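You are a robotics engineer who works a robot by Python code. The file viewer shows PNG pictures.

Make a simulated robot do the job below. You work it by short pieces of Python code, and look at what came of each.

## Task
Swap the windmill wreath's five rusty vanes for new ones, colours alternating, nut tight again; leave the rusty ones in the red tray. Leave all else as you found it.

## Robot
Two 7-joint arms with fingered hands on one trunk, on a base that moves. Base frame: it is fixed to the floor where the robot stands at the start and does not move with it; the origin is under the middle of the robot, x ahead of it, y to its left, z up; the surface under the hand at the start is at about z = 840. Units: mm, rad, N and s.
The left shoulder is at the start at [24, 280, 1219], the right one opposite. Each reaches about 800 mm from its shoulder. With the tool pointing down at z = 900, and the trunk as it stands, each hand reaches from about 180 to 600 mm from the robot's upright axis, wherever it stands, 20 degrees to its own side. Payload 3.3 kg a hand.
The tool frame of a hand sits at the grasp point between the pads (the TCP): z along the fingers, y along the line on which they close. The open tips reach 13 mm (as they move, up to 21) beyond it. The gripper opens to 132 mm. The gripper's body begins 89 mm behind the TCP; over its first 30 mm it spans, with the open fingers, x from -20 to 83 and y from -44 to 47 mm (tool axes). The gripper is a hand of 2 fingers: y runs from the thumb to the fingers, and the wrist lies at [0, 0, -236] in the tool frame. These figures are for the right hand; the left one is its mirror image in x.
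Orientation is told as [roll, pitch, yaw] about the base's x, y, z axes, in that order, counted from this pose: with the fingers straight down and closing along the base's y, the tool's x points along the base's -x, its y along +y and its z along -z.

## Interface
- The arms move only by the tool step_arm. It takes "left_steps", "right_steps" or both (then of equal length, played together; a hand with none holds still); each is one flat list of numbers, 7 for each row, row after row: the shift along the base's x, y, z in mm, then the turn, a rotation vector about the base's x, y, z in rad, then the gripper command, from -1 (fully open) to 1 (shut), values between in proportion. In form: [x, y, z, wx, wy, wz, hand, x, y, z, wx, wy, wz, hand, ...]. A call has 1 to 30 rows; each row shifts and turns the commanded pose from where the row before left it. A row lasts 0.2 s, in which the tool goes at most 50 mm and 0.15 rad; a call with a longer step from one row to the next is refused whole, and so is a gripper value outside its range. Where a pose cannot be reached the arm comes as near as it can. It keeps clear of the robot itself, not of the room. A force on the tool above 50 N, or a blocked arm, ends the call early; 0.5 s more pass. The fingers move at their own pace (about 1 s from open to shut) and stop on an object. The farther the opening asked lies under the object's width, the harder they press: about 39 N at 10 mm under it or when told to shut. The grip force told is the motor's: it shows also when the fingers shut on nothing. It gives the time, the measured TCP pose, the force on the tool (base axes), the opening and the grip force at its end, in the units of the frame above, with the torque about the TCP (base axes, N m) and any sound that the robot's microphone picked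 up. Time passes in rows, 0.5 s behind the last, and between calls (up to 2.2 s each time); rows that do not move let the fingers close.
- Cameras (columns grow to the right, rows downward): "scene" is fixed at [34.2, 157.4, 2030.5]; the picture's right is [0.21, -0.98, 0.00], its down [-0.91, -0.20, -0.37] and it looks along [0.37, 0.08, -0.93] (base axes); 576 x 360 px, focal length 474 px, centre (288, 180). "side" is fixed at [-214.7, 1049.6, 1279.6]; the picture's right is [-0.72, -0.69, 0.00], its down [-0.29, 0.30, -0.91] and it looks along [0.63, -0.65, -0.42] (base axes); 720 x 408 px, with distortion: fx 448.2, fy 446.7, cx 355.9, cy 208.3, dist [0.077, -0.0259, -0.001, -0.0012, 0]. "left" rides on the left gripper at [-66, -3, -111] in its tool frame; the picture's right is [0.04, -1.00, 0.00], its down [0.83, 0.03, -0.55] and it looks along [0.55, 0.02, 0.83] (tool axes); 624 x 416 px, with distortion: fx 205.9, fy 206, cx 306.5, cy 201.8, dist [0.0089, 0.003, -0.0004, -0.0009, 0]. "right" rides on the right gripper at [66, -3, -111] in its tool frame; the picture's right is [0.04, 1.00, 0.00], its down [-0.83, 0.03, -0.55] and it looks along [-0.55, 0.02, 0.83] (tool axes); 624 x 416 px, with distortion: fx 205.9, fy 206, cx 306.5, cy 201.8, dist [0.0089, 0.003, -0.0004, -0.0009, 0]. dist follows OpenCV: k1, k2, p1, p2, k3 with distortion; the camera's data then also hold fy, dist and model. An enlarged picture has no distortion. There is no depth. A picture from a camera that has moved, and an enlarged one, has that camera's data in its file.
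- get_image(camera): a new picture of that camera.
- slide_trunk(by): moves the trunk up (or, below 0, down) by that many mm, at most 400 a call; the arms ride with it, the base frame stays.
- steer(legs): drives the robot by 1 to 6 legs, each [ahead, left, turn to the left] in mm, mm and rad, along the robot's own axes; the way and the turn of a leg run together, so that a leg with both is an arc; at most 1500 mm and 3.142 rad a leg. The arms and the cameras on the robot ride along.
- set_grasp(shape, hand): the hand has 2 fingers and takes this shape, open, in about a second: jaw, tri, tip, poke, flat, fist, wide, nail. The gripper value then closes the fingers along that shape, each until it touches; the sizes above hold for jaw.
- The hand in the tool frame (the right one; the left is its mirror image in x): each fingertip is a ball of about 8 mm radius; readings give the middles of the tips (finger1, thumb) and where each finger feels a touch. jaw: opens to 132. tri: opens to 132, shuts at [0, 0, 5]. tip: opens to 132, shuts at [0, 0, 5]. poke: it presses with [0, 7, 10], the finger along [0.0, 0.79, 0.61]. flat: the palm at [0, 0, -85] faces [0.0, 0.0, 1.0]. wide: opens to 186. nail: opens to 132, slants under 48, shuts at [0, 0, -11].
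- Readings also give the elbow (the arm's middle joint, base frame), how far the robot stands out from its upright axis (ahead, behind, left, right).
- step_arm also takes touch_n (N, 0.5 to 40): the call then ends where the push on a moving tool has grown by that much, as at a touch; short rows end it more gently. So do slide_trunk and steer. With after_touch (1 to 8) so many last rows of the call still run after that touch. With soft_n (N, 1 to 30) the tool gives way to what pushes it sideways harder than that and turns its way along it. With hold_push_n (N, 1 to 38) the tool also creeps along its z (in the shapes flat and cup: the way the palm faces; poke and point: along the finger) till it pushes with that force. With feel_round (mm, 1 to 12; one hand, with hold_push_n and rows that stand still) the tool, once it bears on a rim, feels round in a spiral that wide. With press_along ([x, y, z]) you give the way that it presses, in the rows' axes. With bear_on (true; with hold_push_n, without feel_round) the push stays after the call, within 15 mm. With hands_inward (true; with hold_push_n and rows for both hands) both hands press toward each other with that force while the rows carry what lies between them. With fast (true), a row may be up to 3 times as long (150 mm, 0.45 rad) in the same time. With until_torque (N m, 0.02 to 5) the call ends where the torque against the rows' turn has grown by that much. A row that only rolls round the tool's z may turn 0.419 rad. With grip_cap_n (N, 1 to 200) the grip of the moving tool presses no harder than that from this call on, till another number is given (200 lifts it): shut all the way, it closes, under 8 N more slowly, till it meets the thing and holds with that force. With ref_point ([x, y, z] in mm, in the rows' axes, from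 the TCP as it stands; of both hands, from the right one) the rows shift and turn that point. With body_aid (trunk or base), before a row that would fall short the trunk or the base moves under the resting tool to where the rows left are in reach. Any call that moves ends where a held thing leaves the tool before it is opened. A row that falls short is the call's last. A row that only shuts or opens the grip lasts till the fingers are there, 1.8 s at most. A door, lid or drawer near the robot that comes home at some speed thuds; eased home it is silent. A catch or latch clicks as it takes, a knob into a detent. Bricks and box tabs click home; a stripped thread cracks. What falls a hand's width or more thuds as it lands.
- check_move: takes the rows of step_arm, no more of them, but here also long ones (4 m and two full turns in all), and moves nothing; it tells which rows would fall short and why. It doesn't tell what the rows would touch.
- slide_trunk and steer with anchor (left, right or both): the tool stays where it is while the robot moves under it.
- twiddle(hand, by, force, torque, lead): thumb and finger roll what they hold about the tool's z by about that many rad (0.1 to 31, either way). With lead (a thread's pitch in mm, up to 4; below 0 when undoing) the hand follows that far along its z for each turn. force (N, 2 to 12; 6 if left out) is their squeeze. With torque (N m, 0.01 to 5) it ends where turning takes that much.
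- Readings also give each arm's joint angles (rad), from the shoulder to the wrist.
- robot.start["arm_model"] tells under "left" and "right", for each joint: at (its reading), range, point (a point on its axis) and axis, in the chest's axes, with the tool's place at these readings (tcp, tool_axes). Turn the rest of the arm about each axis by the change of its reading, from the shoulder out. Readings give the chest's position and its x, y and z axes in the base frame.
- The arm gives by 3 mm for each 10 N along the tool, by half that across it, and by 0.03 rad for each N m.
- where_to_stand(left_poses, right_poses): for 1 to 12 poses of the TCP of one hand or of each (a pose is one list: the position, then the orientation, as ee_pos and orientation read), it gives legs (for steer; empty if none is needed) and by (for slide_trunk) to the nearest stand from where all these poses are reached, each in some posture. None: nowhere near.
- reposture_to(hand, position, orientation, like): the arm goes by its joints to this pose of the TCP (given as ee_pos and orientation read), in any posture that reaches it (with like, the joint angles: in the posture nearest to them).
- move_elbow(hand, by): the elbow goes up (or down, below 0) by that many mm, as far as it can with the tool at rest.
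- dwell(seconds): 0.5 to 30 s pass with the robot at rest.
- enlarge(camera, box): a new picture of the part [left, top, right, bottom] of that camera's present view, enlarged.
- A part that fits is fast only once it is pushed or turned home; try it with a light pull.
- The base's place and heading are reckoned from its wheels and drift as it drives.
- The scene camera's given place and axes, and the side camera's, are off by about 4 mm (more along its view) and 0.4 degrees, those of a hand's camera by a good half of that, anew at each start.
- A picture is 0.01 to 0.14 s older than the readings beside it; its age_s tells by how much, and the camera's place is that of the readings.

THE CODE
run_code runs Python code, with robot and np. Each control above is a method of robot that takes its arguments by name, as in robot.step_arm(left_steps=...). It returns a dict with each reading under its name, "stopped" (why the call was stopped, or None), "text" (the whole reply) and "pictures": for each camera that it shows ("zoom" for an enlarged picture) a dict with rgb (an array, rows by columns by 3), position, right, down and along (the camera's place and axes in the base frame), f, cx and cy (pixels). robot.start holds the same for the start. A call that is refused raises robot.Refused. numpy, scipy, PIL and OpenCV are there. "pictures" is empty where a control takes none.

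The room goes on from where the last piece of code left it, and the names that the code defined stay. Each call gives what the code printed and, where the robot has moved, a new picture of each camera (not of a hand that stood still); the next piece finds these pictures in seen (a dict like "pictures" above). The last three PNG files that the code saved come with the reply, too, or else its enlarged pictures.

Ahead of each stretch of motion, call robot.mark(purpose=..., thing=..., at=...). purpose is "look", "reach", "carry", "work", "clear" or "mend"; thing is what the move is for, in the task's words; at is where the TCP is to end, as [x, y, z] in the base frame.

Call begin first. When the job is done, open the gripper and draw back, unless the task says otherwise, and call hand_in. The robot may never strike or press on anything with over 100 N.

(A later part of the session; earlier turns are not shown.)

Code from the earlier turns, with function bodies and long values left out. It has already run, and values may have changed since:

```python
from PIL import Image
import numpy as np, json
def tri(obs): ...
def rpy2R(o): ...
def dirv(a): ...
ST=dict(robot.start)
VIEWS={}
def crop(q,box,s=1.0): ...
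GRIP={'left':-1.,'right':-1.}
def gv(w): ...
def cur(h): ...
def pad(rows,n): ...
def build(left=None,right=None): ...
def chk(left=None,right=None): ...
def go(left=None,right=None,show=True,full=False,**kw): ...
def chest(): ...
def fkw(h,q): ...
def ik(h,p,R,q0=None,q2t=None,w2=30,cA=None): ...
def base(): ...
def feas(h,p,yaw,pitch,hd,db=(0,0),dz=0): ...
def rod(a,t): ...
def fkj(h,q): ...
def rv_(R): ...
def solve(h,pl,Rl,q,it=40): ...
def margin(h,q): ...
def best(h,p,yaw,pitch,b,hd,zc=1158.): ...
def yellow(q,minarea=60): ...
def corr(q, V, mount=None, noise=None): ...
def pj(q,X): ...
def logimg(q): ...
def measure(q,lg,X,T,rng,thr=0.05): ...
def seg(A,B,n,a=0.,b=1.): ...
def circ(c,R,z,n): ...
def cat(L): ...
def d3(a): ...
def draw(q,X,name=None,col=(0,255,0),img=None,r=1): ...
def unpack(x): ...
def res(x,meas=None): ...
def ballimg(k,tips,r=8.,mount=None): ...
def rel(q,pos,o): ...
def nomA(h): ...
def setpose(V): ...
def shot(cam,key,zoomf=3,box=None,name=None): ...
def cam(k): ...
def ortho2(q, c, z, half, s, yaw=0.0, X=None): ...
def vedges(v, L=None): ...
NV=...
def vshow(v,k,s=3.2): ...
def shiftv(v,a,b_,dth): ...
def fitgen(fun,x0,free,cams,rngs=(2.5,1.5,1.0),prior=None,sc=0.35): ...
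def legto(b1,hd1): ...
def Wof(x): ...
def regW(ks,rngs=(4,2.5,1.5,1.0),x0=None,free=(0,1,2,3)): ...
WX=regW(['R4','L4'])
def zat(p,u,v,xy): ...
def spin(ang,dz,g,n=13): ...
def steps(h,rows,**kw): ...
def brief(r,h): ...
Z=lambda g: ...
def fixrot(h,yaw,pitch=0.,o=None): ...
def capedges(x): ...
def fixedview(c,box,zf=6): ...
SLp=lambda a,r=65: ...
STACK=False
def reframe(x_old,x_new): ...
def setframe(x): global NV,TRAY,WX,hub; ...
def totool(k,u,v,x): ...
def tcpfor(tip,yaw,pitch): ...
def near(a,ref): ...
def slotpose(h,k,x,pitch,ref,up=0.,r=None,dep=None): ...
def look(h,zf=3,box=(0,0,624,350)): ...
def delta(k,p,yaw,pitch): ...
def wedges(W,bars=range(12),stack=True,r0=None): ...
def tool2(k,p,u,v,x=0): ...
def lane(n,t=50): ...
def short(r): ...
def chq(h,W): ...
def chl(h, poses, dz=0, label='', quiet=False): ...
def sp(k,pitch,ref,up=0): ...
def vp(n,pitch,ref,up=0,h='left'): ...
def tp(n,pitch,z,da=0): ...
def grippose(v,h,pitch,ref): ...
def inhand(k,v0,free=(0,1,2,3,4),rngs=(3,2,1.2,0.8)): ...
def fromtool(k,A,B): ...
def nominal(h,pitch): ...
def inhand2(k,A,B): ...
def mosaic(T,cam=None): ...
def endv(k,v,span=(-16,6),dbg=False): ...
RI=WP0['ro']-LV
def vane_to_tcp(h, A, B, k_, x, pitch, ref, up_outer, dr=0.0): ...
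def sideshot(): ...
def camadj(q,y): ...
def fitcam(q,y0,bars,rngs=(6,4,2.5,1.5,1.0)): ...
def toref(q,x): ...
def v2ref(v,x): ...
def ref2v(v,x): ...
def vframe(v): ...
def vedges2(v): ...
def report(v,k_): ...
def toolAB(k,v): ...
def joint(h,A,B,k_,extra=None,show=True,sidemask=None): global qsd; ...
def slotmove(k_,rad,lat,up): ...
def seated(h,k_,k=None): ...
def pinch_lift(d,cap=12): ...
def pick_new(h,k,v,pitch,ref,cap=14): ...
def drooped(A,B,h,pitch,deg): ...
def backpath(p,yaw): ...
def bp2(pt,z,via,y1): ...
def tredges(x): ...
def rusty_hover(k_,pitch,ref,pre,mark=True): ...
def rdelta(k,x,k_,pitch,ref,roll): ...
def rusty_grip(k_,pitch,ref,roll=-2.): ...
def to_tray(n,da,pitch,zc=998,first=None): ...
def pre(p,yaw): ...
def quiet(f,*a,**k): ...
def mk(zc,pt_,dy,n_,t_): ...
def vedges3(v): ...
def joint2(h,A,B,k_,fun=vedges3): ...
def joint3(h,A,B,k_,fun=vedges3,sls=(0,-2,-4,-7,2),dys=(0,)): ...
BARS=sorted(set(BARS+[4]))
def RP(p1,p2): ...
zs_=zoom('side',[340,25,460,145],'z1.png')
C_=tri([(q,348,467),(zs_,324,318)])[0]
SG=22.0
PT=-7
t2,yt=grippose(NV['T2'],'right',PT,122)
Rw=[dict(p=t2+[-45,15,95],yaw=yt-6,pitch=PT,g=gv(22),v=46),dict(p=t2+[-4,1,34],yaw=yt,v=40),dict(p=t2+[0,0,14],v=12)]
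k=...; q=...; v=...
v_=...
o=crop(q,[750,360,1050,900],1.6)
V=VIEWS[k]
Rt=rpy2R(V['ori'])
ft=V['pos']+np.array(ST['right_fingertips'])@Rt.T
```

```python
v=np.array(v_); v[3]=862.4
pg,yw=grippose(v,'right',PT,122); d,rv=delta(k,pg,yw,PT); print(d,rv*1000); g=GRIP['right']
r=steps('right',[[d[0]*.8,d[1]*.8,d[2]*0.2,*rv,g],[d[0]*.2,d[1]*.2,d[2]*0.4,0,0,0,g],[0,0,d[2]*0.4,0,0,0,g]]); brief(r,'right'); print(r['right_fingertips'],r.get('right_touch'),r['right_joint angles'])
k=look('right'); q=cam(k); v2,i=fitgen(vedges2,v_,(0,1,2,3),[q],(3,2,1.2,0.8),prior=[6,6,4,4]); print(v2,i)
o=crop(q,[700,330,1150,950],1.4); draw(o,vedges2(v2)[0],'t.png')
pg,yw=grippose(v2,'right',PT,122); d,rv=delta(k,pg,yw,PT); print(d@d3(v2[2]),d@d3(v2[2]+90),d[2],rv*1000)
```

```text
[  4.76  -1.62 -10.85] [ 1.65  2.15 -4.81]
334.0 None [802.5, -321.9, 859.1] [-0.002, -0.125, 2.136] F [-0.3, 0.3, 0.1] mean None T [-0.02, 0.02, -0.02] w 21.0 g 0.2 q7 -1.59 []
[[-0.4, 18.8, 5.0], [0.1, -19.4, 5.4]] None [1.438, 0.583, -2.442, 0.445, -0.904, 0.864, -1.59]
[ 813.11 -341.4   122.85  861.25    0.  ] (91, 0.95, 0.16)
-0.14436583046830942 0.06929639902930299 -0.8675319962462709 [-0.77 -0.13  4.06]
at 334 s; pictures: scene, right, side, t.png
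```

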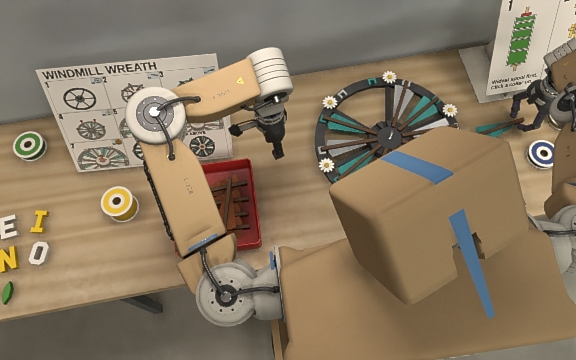

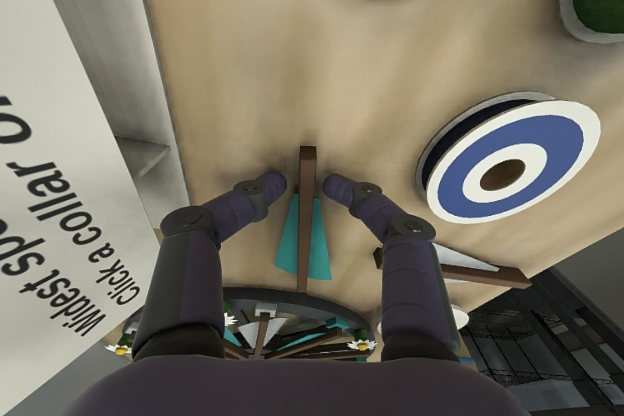

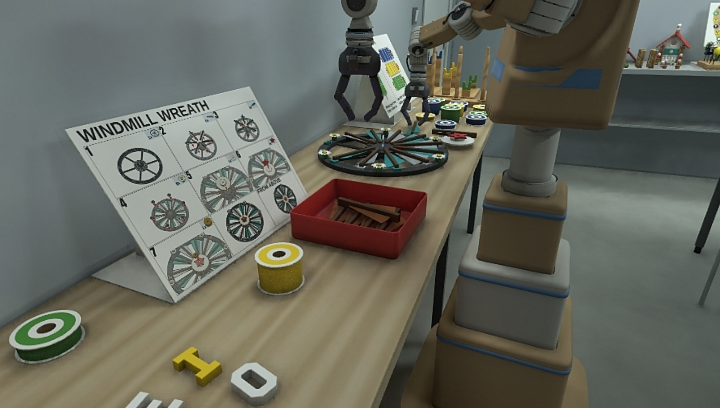

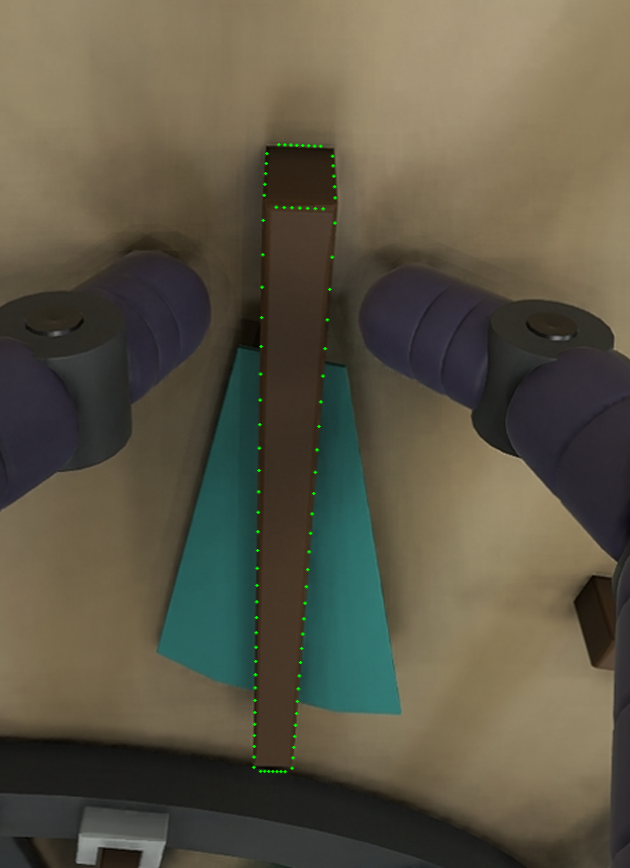

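```python
m=1.0*d3(v2[2]+90)+[0,0,-0.4]
r=steps('right',[[*m,0,0,0.003,g],Z(1),Z(1),Z(1),Z(1)],grip_cap_n=14); brief(r,'right'); print(r['right_fingertips'],r.get('right_touch'))
s0,y0_=slotpose('right',0,WX,PT,22,r=RI+SG)
if r['right_grip_force']>11:
    robot.mark(purpose='carry',thing='new teal vane',at=list(s0+[0,0,8]))
    r=steps('right',[[0,0,4,0,0,0,1],[-2,0,12,0,0,0,1],[-6,1,22,0,0,0,1],[-12,4,28,0,0,0,1]]); brief(r,'right'); print(r['right_fingertips'],r.get('right_touch'),r['right_joint angles'])
A,B=nominal('right',PT); A,B=drooped(A,B,'right',PT,4)
k=look('right'); v=fromtool(k,A,B); s=endv(k,v,(-20,3)); print(s)
if s is not None: v[4]=s
v,i=fitgen(vedges2,v,range(5),[cam(k)],(3,2,1.2,0.8),prior=[5,5,5,1.0,8]); print(v,i); A,B=toolAB(k,v); print(A,B)
o=crop(cam(k),[700,330,1150,950],1.2); draw(o,vedges2(v)[0],'t.png')
```

```text
335.9 None [800.5, -324.9, 859.4] [-0.002, -0.123, 2.136] F [-0.6, -0.5, -0.3] mean [0.2, 0.15, -0.02] T [-0.03, 0.0, -0.01] w 6.2 g 14.2 q7 -1.597 []
[[-0.1, 10.6, 5.2], [-0.6, -9.5, 4.5]] [[0.0, 6.3, 4.7], [0.1, -3.6, 4.5]]
338.0 None [780.5, -317.6, 923.8] [0.005, -0.121, 2.145] F [0.0, 0.9, -1.2] mean None T [-0.04, -0.02, 0.0] w 6.2 g 13.9 q7 -1.681 []
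[[-0.1, 10.6, 5.2], [-0.6, -9.5, 4.5]] [[0.2, 6.0, 4.9], [0.3, -4.3, 4.7]] [1.695, 0.799, -2.173, 0.862, -1.225, 0.51, -1.681]
-3.749999999999769
[ 791.43 -335.5   122.74  930.     -3.2 ] (87, 0.9, 0.11)
[20.21 -0.11 -7.66] [-132.37   -1.11   19.59]
at 338 s; pictures: scene, right, side, t.png
```

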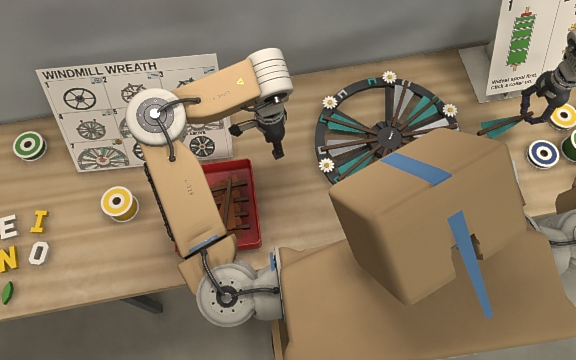

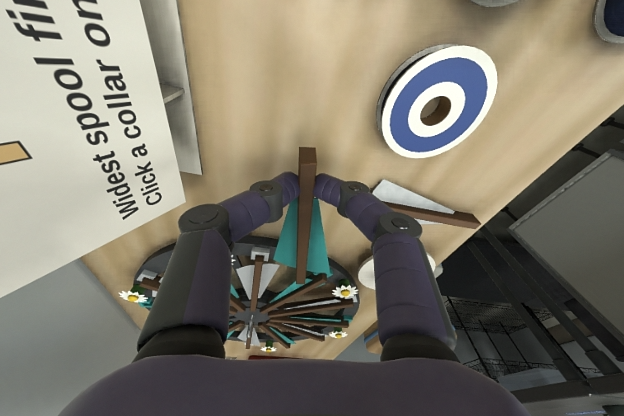

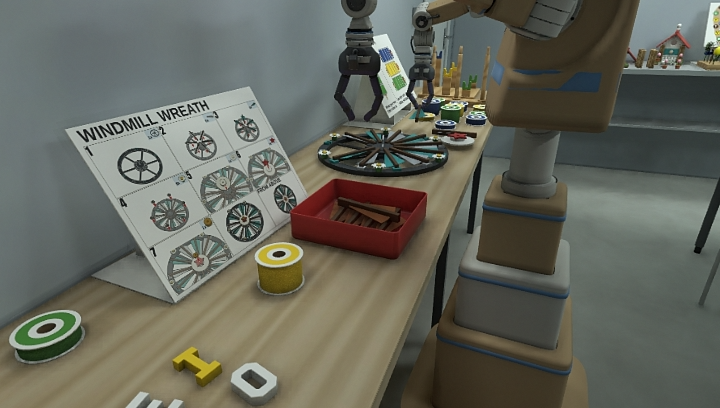

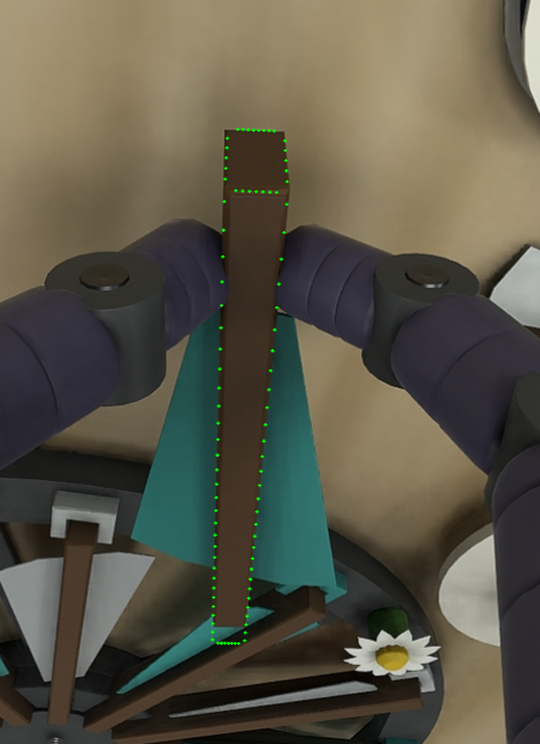

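```python
v[4]=-5.8; A,B=toolAB(k,v)
ph,yh=vane_to_tcp('right',A,B,0,WX,PT,22,30,dr=-1.5); print(ph,yh)
Rw=[dict(p=[735,-260,958],yaw=116,v=28),dict(p=[705,-140,962],yaw=90,v=32,w=.12),dict(p=[*(ph[:2]+[-4,-20]),958],yaw=yh+10,v=32,w=.12),dict(p=ph+[0,0,22],yaw=yh,v=20,w=.1),dict(p=ph,v=11)]
if chq('right',Rw):
    r=go(right=Rw); print(r['right_fingertips'],r.get('right_touch'),r['right_joint angles'])
    k,x,vj,rep,A,B=joint3('right',A,B,0,fun=vedges2,sls=(0,-1.5,-3,-6))
```

```text
[718.61  41.06 915.35] 23.316087296918063
20 every row is in reach
t 343.1 stopped: None
  left [494.4, 302.4, 1039.4] [0.0, -0.001, 2.206] F [0.1, 0.3, -1.2] T [-0.01, 0.02, -0.01] w 20.7 g 0.0
  right [720.1, 39.9, 916.8] [0.004, -0.125, 0.402] F [-0.2, 0.0, 0.1] T [-0.01, 0.01, 0.0] w 6.2 g 13.7
[[-0.1, 10.6, 5.2], [-0.6, -9.5, 4.5]] [[-0.4, 6.0, 5.9], [0.6, -4.1, 4.9]] [1.621, 0.11, -1.927, 1.073, -1.197, 0.098, 0.956]
['r161'] [664.9   18.98  22.82   0.26] (224, 0.54, 0.36)
[(140, np.float64(-7.5)), (138, np.float64(-7.5)), (122, np.float64(-7.9)), (83, np.float64(-11.6))]
[702.83  28.6   22.26 921.16  -7.48] (179, 0.78, 0.3)
inner (radial,left,up) [ 1.84 -1.56 46.18]  outer [ 0.53 -1.67 26.02]
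in hand [18.68 -0.2  -6.4 ] [-131.26   -1.09   32.84]
at 343 s; pictures: scene, right, side, j.png
```

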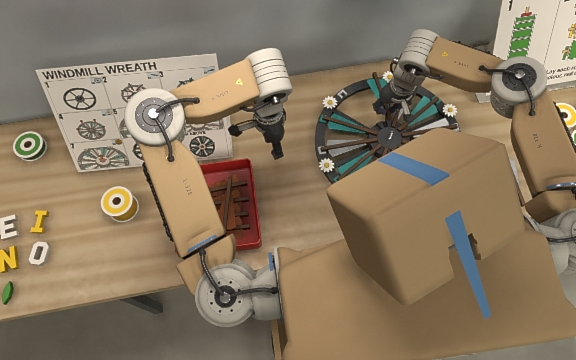

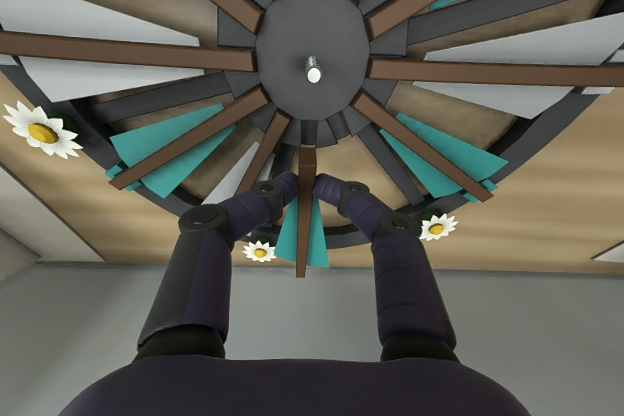

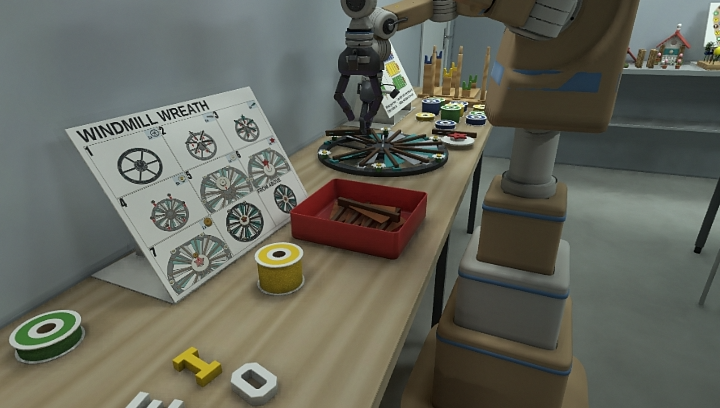

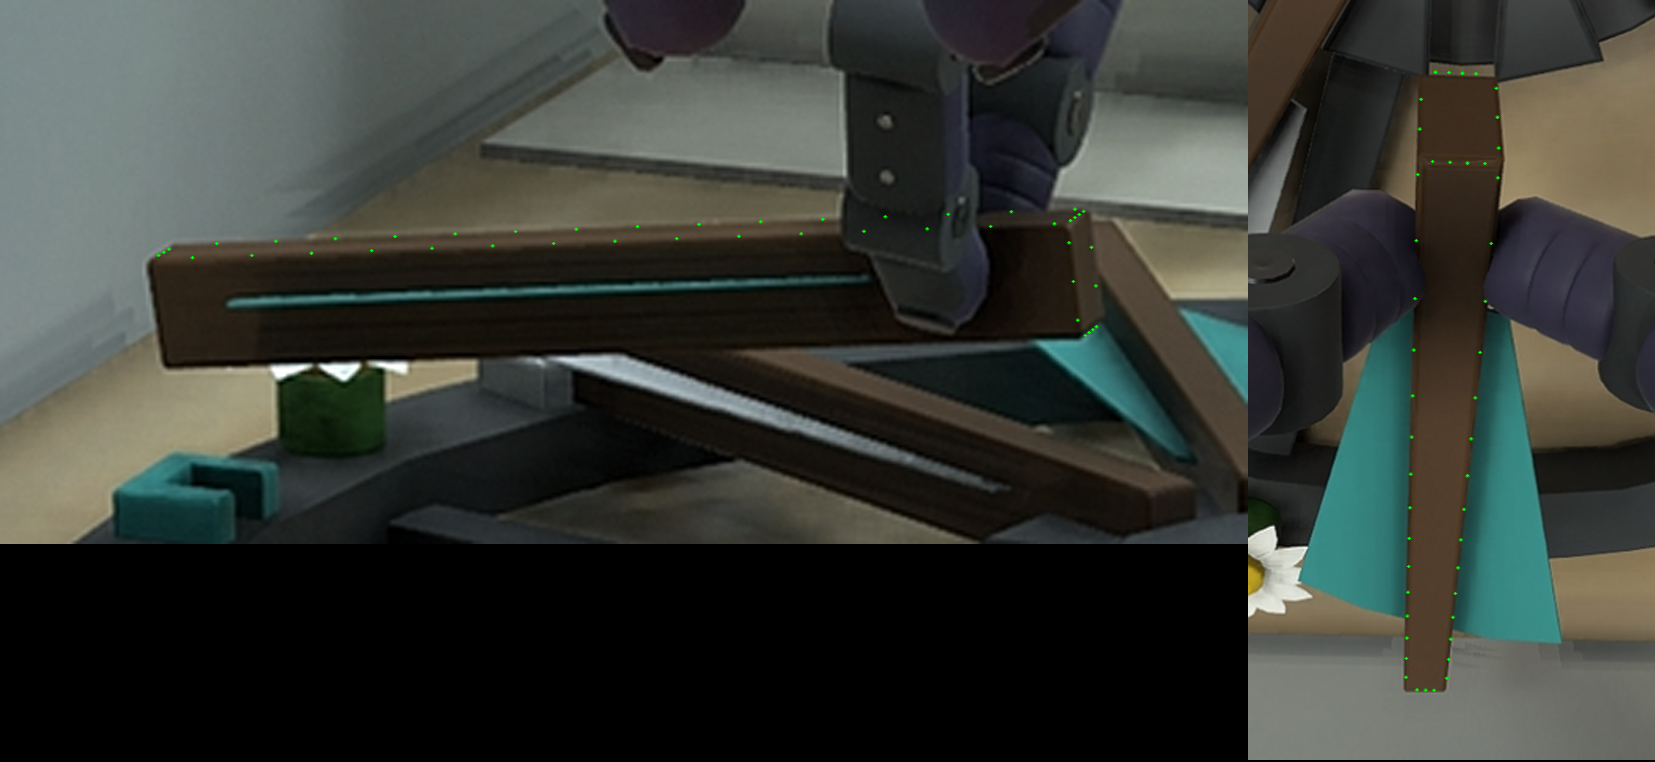

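```python
m=np.array(slotmove(0,-2.8,1.6,0))
r=steps('right',[[*(m*.7+[0,0,-7]),0,0,0,1],[*(m*.3+[0,0,-6]),0,0,0,1],[0,0,-3.5,0,0,0,1]]); brief(r,'right'); print(r['right_fingertips'])
k,x,vj,rep,A,B=joint3('right',A,B,0,fun=vedges2,sls=(0,-1))
q=cam(k); Image.fromarray(draw(q,wedges(Wof(x),BARS,STACK)[0],r=1)[:900,200:1700]).save('t.png')
```

```text
344.3 None [718.4, 39.2, 900.6] [0.004, -0.123, 0.401] F [0.7, 0.6, 0.0] mean None T [-0.02, 0.05, 0.01] w 6.2 g 13.8 q7 0.951 []
[[-0.1, 10.6, 5.2], [-0.6, -9.5, 4.5]]
['r162'] [665.5   18.4   22.97  -0.07] (218, 0.62, 0.31)
[(134, np.float64(-7.7)), (132, np.float64(-7.7))]
[699.51  29.01  22.15 904.81  -7.71] (179, 0.75, 0.26)
inner (radial,left,up) [-1.15  0.07 29.84]  outer [-2.55 -0.32  9.04]
in hand [18.51 -0.19 -6.47] [-131.37   -1.19   33.01]
at 344 s; pictures: scene, right, side, j.png, t.png
```

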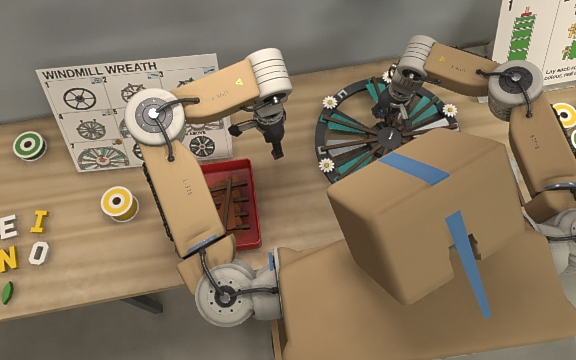

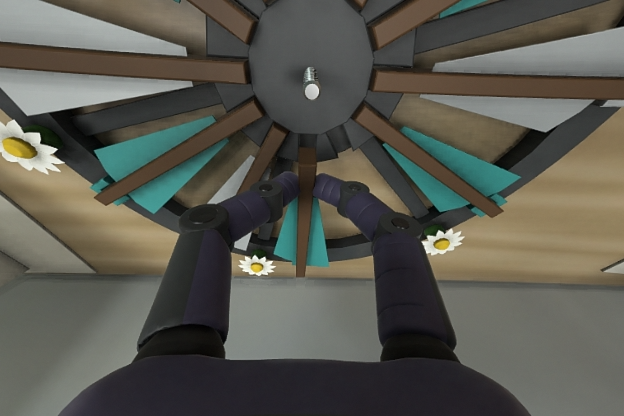

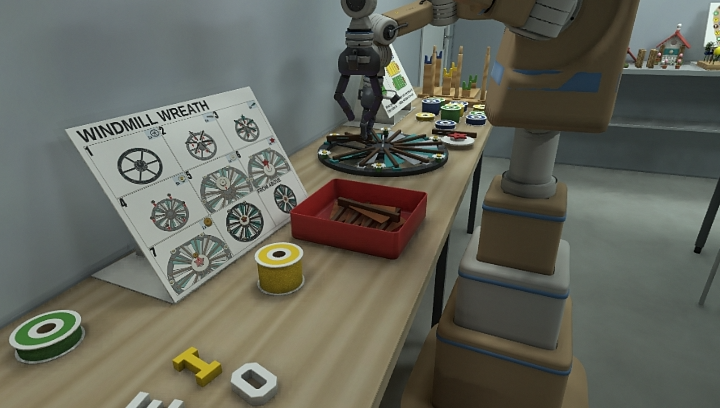

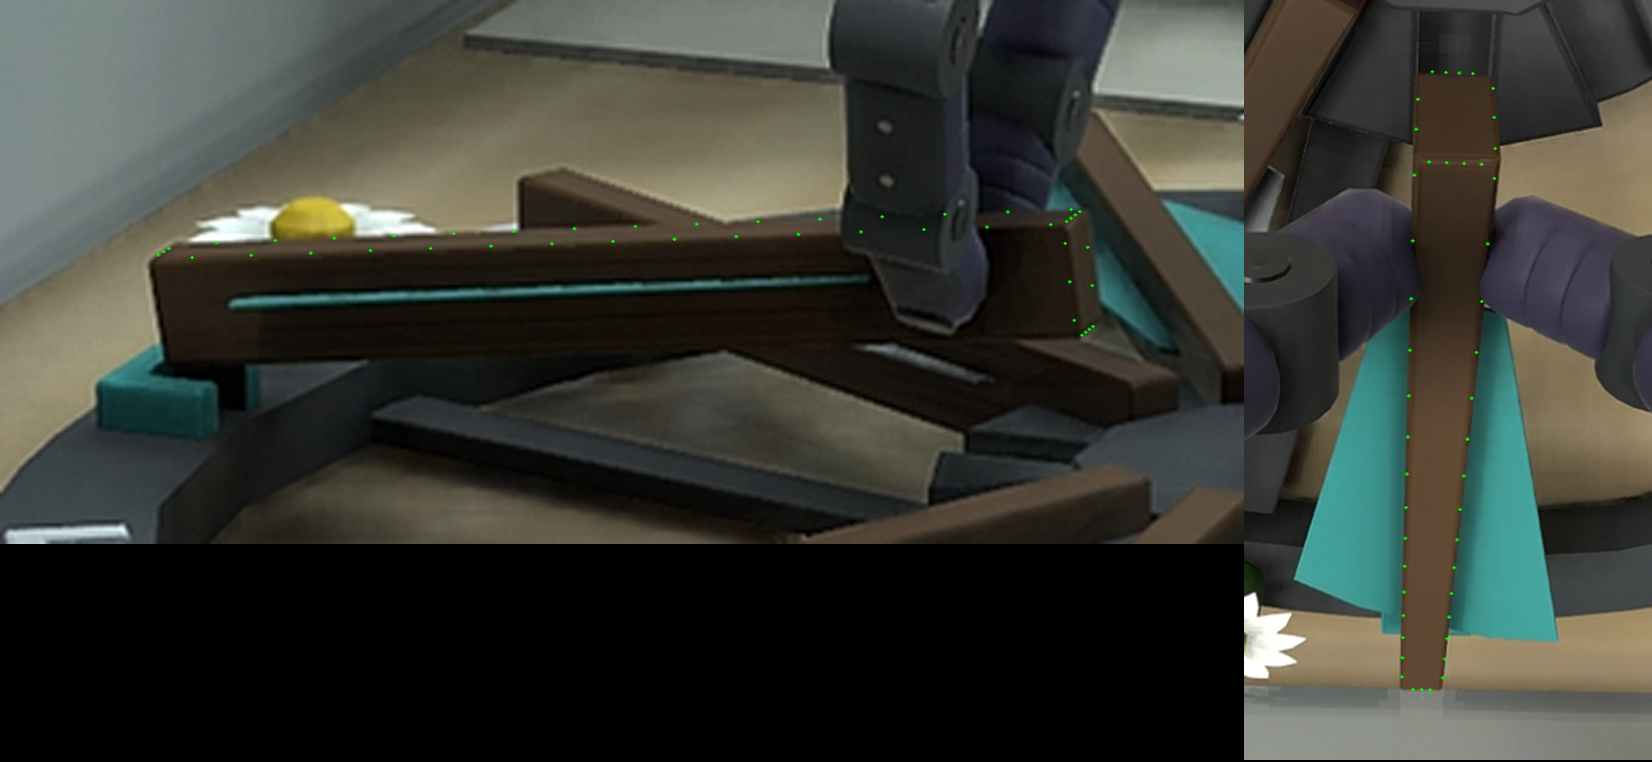

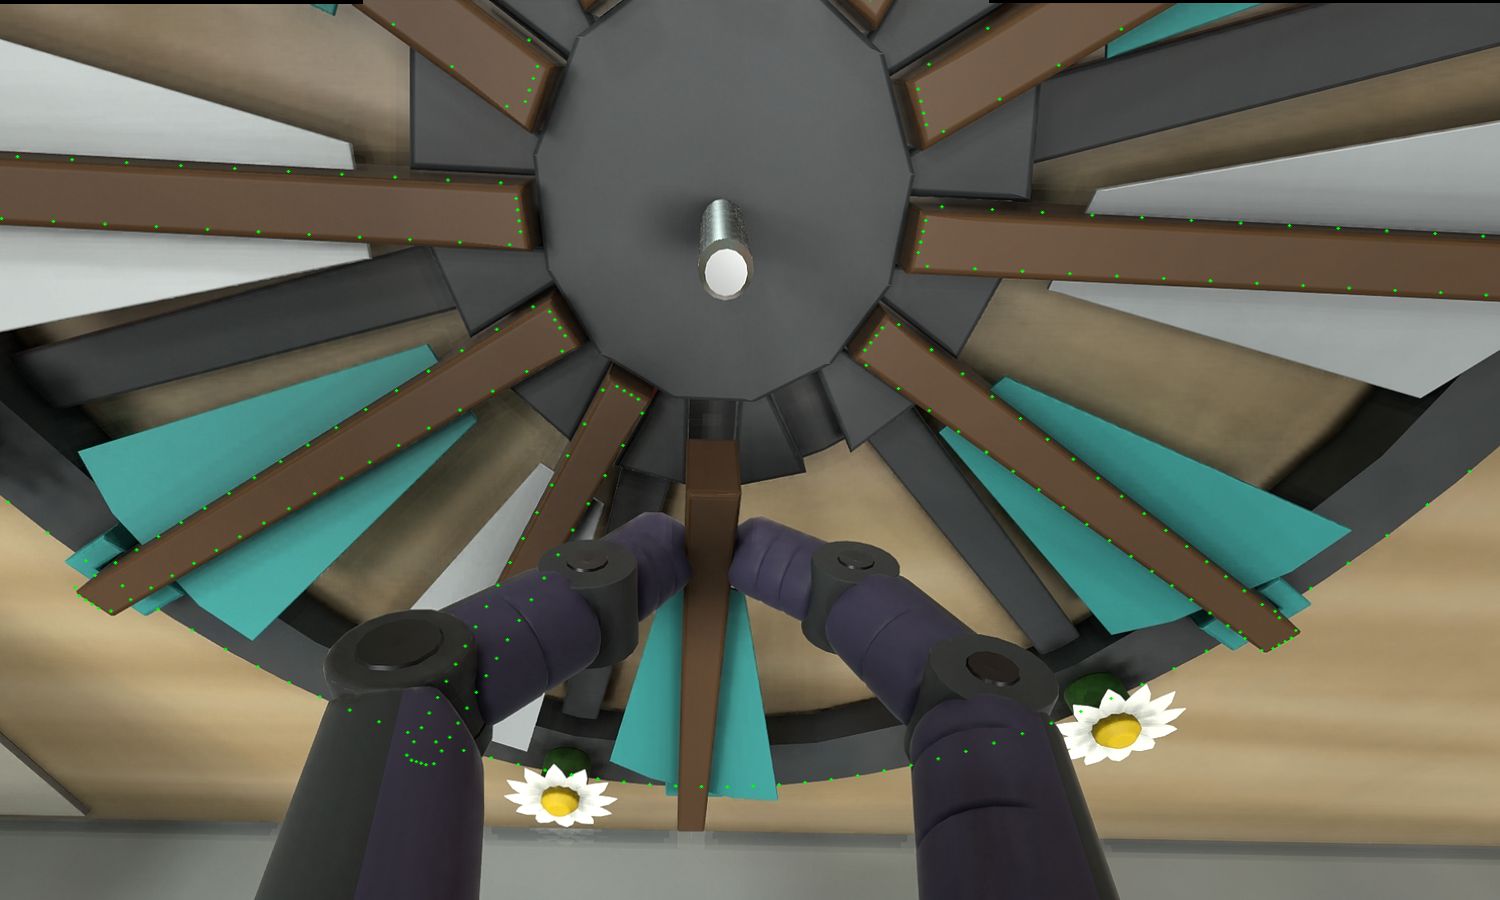

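```python
r=steps('right',[[*slotmove(0,0,0.1,-2),0,0,0.002,1],[0,0,-3,0,0,0,1],[0,0,-3,0,0,0,1],[0,0,-3,0,0,0,1]],touch_n=2.5); brief(r,'right'); print(r['right_fingertips'])
k,x,vj,rep,A,B=joint3('right',A,B,0,fun=vedges2,sls=(0,1,2.5))
```

```text
345.4 None [716.8, 40.1, 890.1] [0.004, -0.123, 0.401] F [-0.1, -0.2, 0.5] mean None T [0.03, 0.01, 0.0] w 5.3 g 13.9 q7 0.941 []
[[-0.1, 10.6, 5.2], [-0.6, -9.5, 4.5]]
['r163'] [665.66  19.22  23.21  -0.11] (198, 0.61, 0.27)
[(148, np.float64(-7.2)), (148, np.float64(-7.2)), (115, np.float64(-5.3))]
[699.19  29.43  22.3  894.84  -7.17] (178, 0.83, 0.2)
inner (radial,left,up) [-1.12  0.58 19.86]  outer [-2.33  0.58  0.52]
in hand [18.84 -0.45 -7.  ] [-131.41   -0.44   31.06]
at 345 s; pictures: scene, right, side, j.png
```

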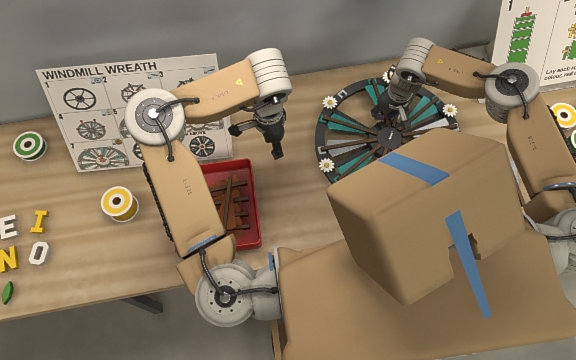

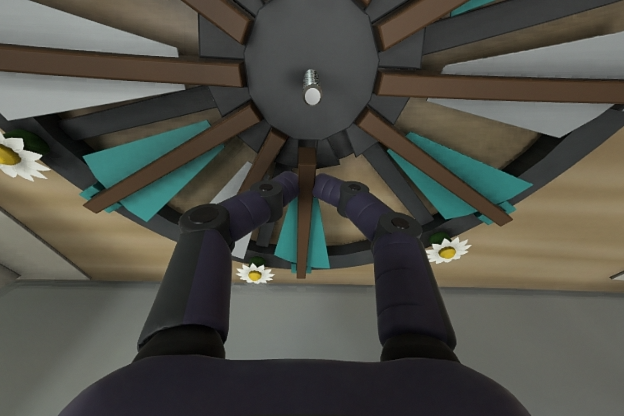

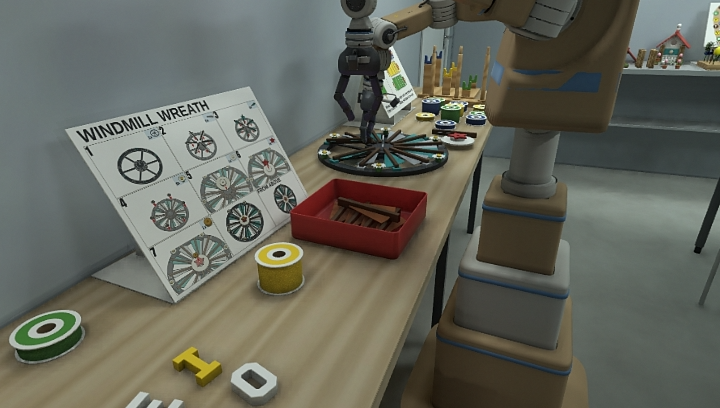

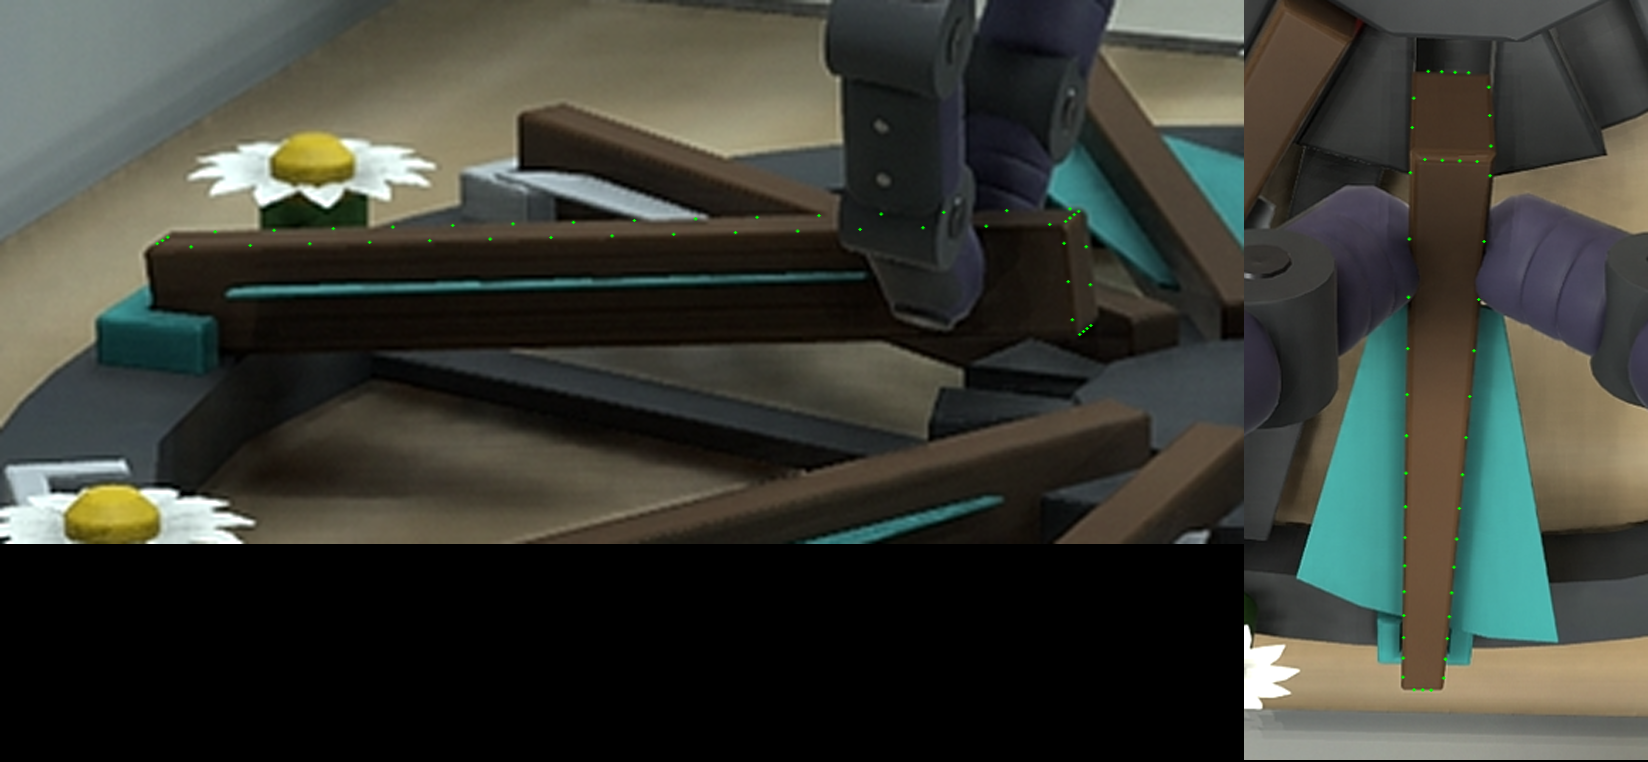

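```python
m=slotmove(0,0.6,-0.1,-2.5)
r=steps('right',[[*m,0,0,0,1],[0,0,-2.5,0,0,0,1],[0,0,-2,0,0,0,1],[0,0,-1.5,0,0,0,1],[0,0,-1.5,0,0,0,1],[0,0,-1.2,0,0,0,1]],touch_n=2.5); brief(r,'right'); print(r['right_fingertips'],r.get('right_touch'))
k,x,vj,rep,A,B=joint3('right',A,B,0,fun=vedges2,sls=(2,3.5,5))
```

```text
346.6 stopped in row 4 (right hand): the force on the tool changed by as much as was asked; the commanded pose now lies on the row's line, as far along as the tool got [716.4, 41.1, 886.5] [0.003, -0.122, 0.404] F [-1.8, -0.2, 1.3] mean None T [-0.02, 0.0, -0.04] w 5.3 g 13.7 q7 0.934 []
[[-0.1, 10.6, 5.2], [-0.6, -9.5, 4.5]] [[0.1, 5.4, 4.9], [0.4, -3.9, 5.3]]
['r164'] [665.19  18.43  22.97   0.55] (217, 0.67, 0.26)
[(136, np.float64(-5.0)), (120, np.float64(-1.6)), (114, np.float64(-3.5))]
[699.46  28.62  22.32 889.14  -5.01] (181, 0.75, 0.23)
inner (radial,left,up) [-0.5  -0.27 14.09]  outer [-1.1  -0.22  0.56]
in hand [18.8  -0.5  -4.95] [-132.78   -0.84   27.41]
at 347 s; pictures: scene, right, side, j.png
```

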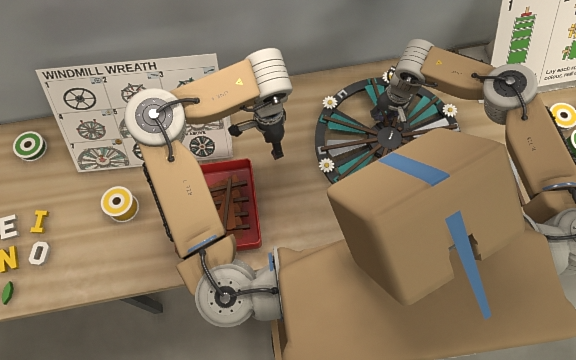

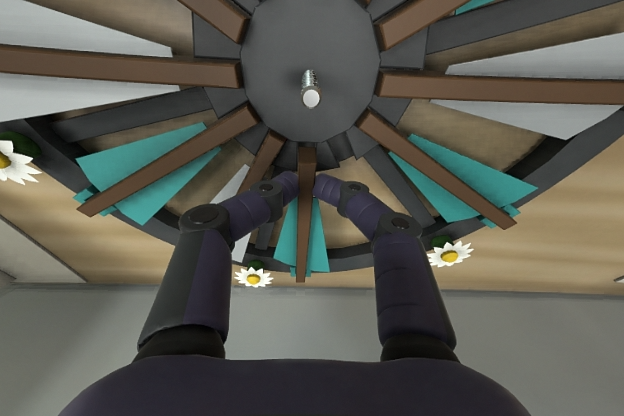

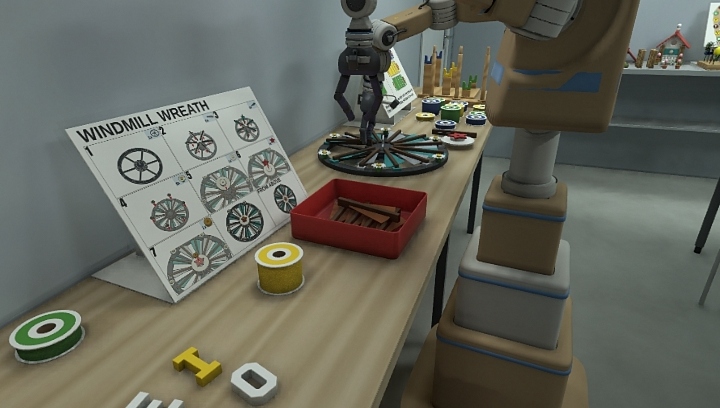

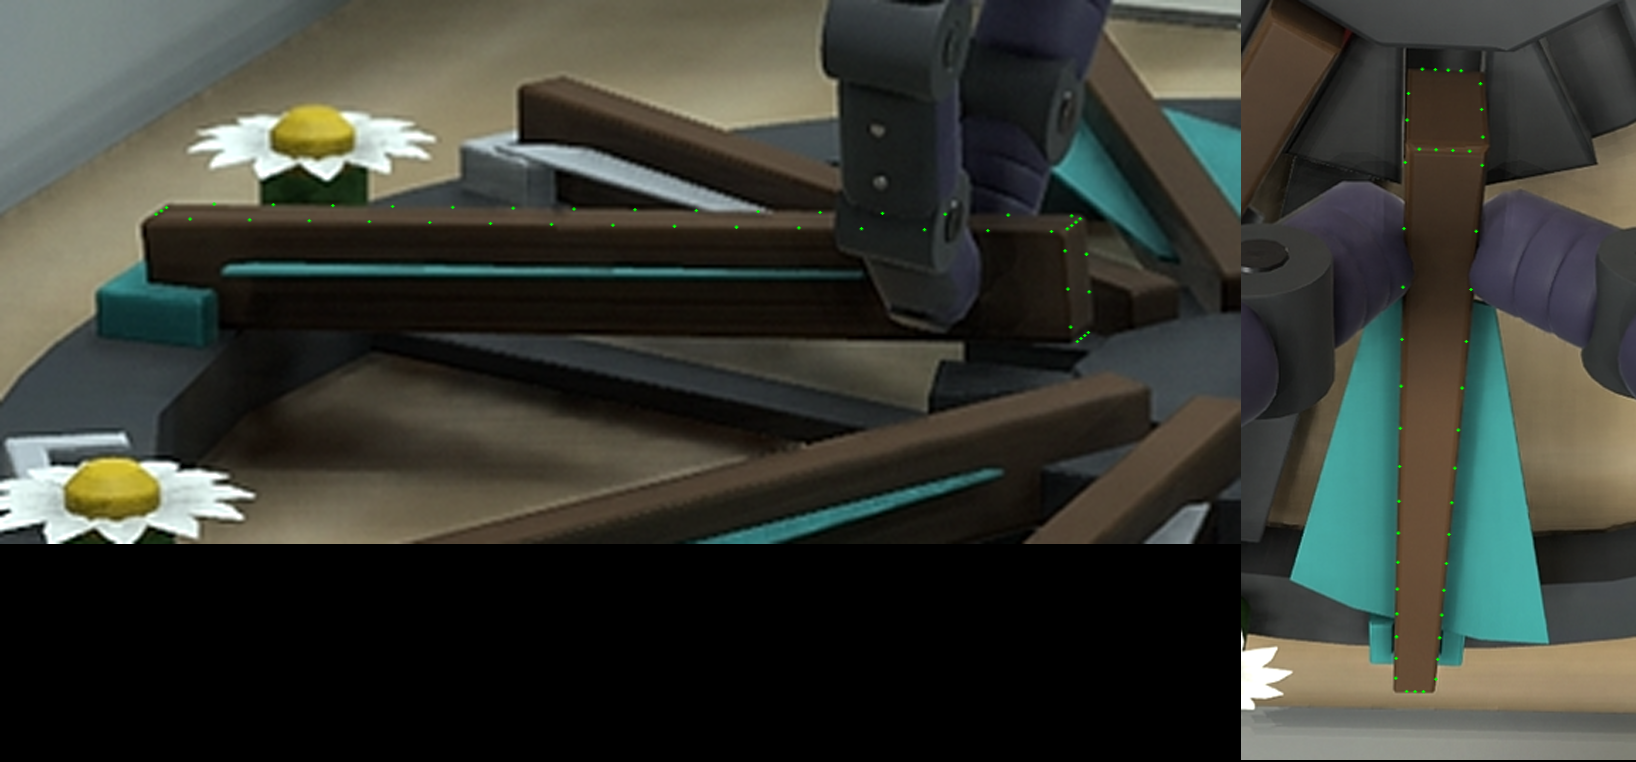

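```python
r=steps('right',[[*slotmove(0,0,0.15,-1.5),0,0,0,1],[0,0,-1.5,0,0,0,1],[0,0,-1.2,0,0,0,1],[0,0,-1.2,0,0,0,1]],touch_n=3.5); brief(r,'right'); print(r['right_fingertips'],r.get('right_touch'))
k,x,vj,rep,A,B=joint3('right',A,B,0,fun=vedges2,sls=(1,2,3))
```

```text
347.7 None [716.4, 40.5, 880.3] [0.003, -0.122, 0.404] F [-2.7, -2.1, 0.3] mean None T [0.01, 0.0, -0.01] w 5.3 g 14.1 q7 0.929 []
[[-0.1, 10.6, 5.2], [-0.6, -9.5, 4.5]] [[-0.3, 5.8, 5.2], [0.1, -4.3, 4.5]]
['r165'] [665.09  17.77  23.14  -0.97] (206, 0.6, 0.22)
[(133, np.float64(-3.1)), (133, np.float64(-3.1)), (133, np.float64(-3.1))]
[698.28  28.88  22.08 884.03  -3.06] (180, 0.74, 0.24)
inner (radial,left,up) [-0.88  0.42  8.93]  outer [-1.1  -0.18  0.65]
in hand [19.51 -0.43 -4.32] [-133.14   -1.29   22.54]
at 348 s; pictures: scene, right, side, j.png
```

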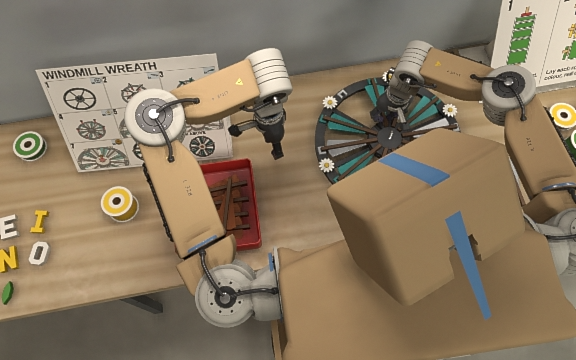

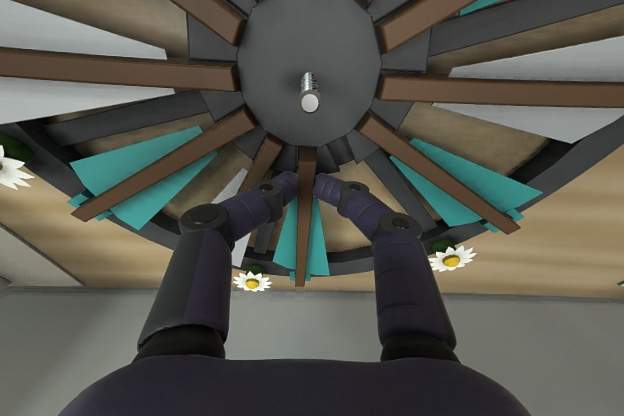

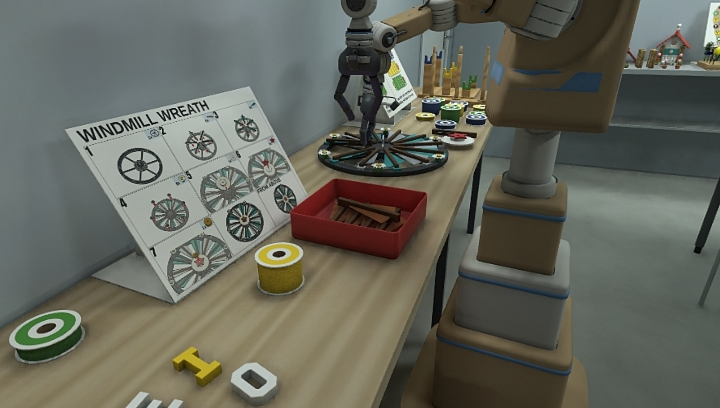

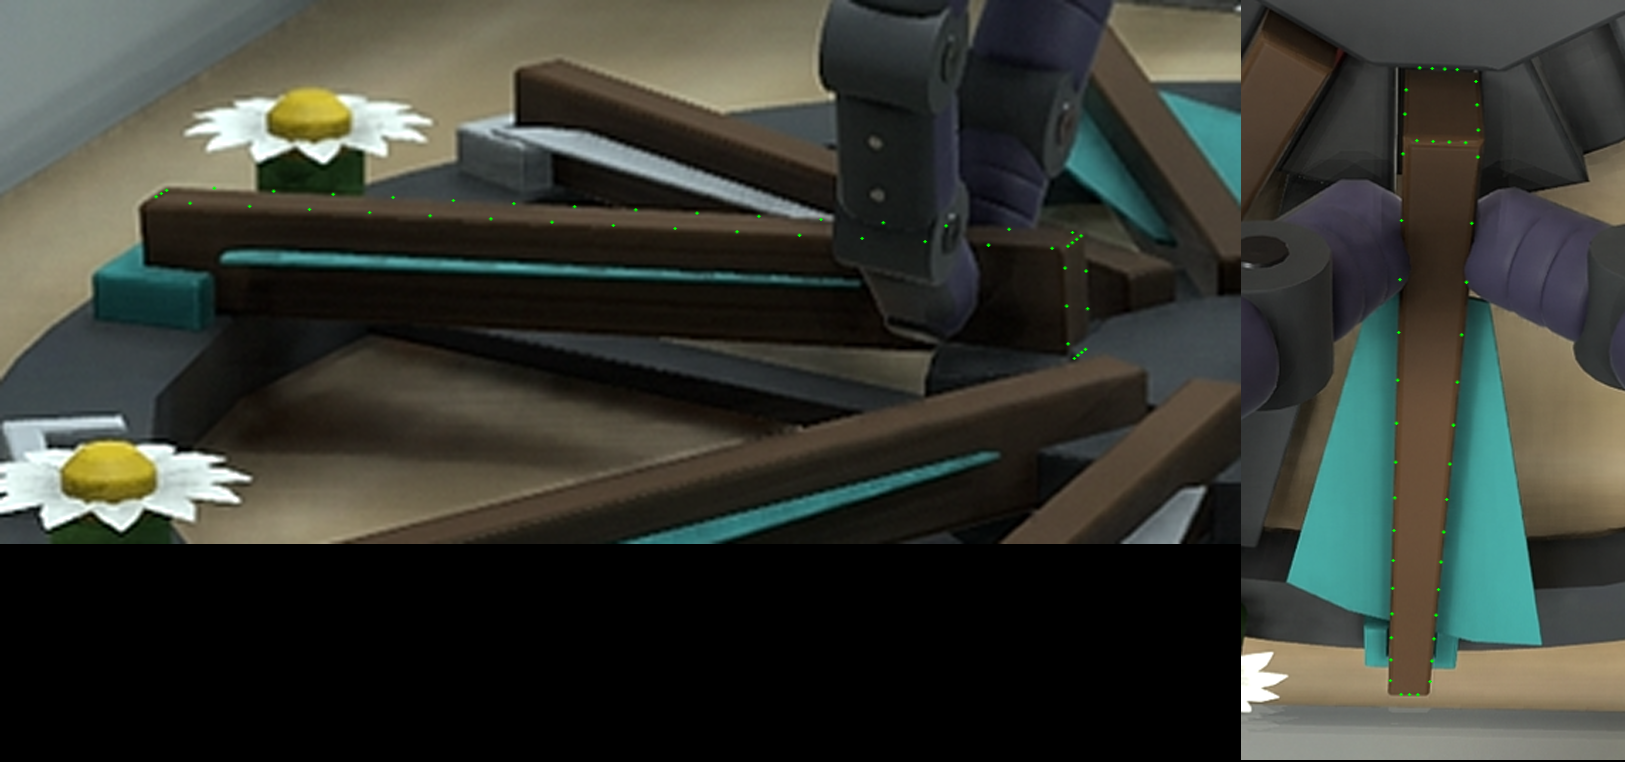

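```python
c=cur('right'); robot.mark(purpose='clear',thing='new teal vane',at=[c[0],c[1],c[2]+1])
r=steps('right',[[*slotmove(0,-0.4,-0.2,0.8),0,0,0,gv(14)],Z(gv(14))]); brief(r,'right'); print(r['right_fingertips'])
k,x=seated('right',0)
```

```text
349.5 None [717.0, 40.2, 881.6] [0.003, -0.123, 0.404] F [-0.2, -0.3, -0.1] mean None T [0.0, -0.03, -0.02] w 13.5 g 0.1 q7 0.935 []
[[-0.1, 15.8, 5.2], [-0.6, -14.7, 4.3]]
['r166'] [665.65  18.08  23.04   1.  ] (204, 0.63, 0.23)
(145, 0.77, 0.24)
inner (radial,left,up) [-0.11  0.23 -0.14]  outer [-0.11 -0.22  0.33]
at 350 s; pictures: scene, right, side, j.png
```

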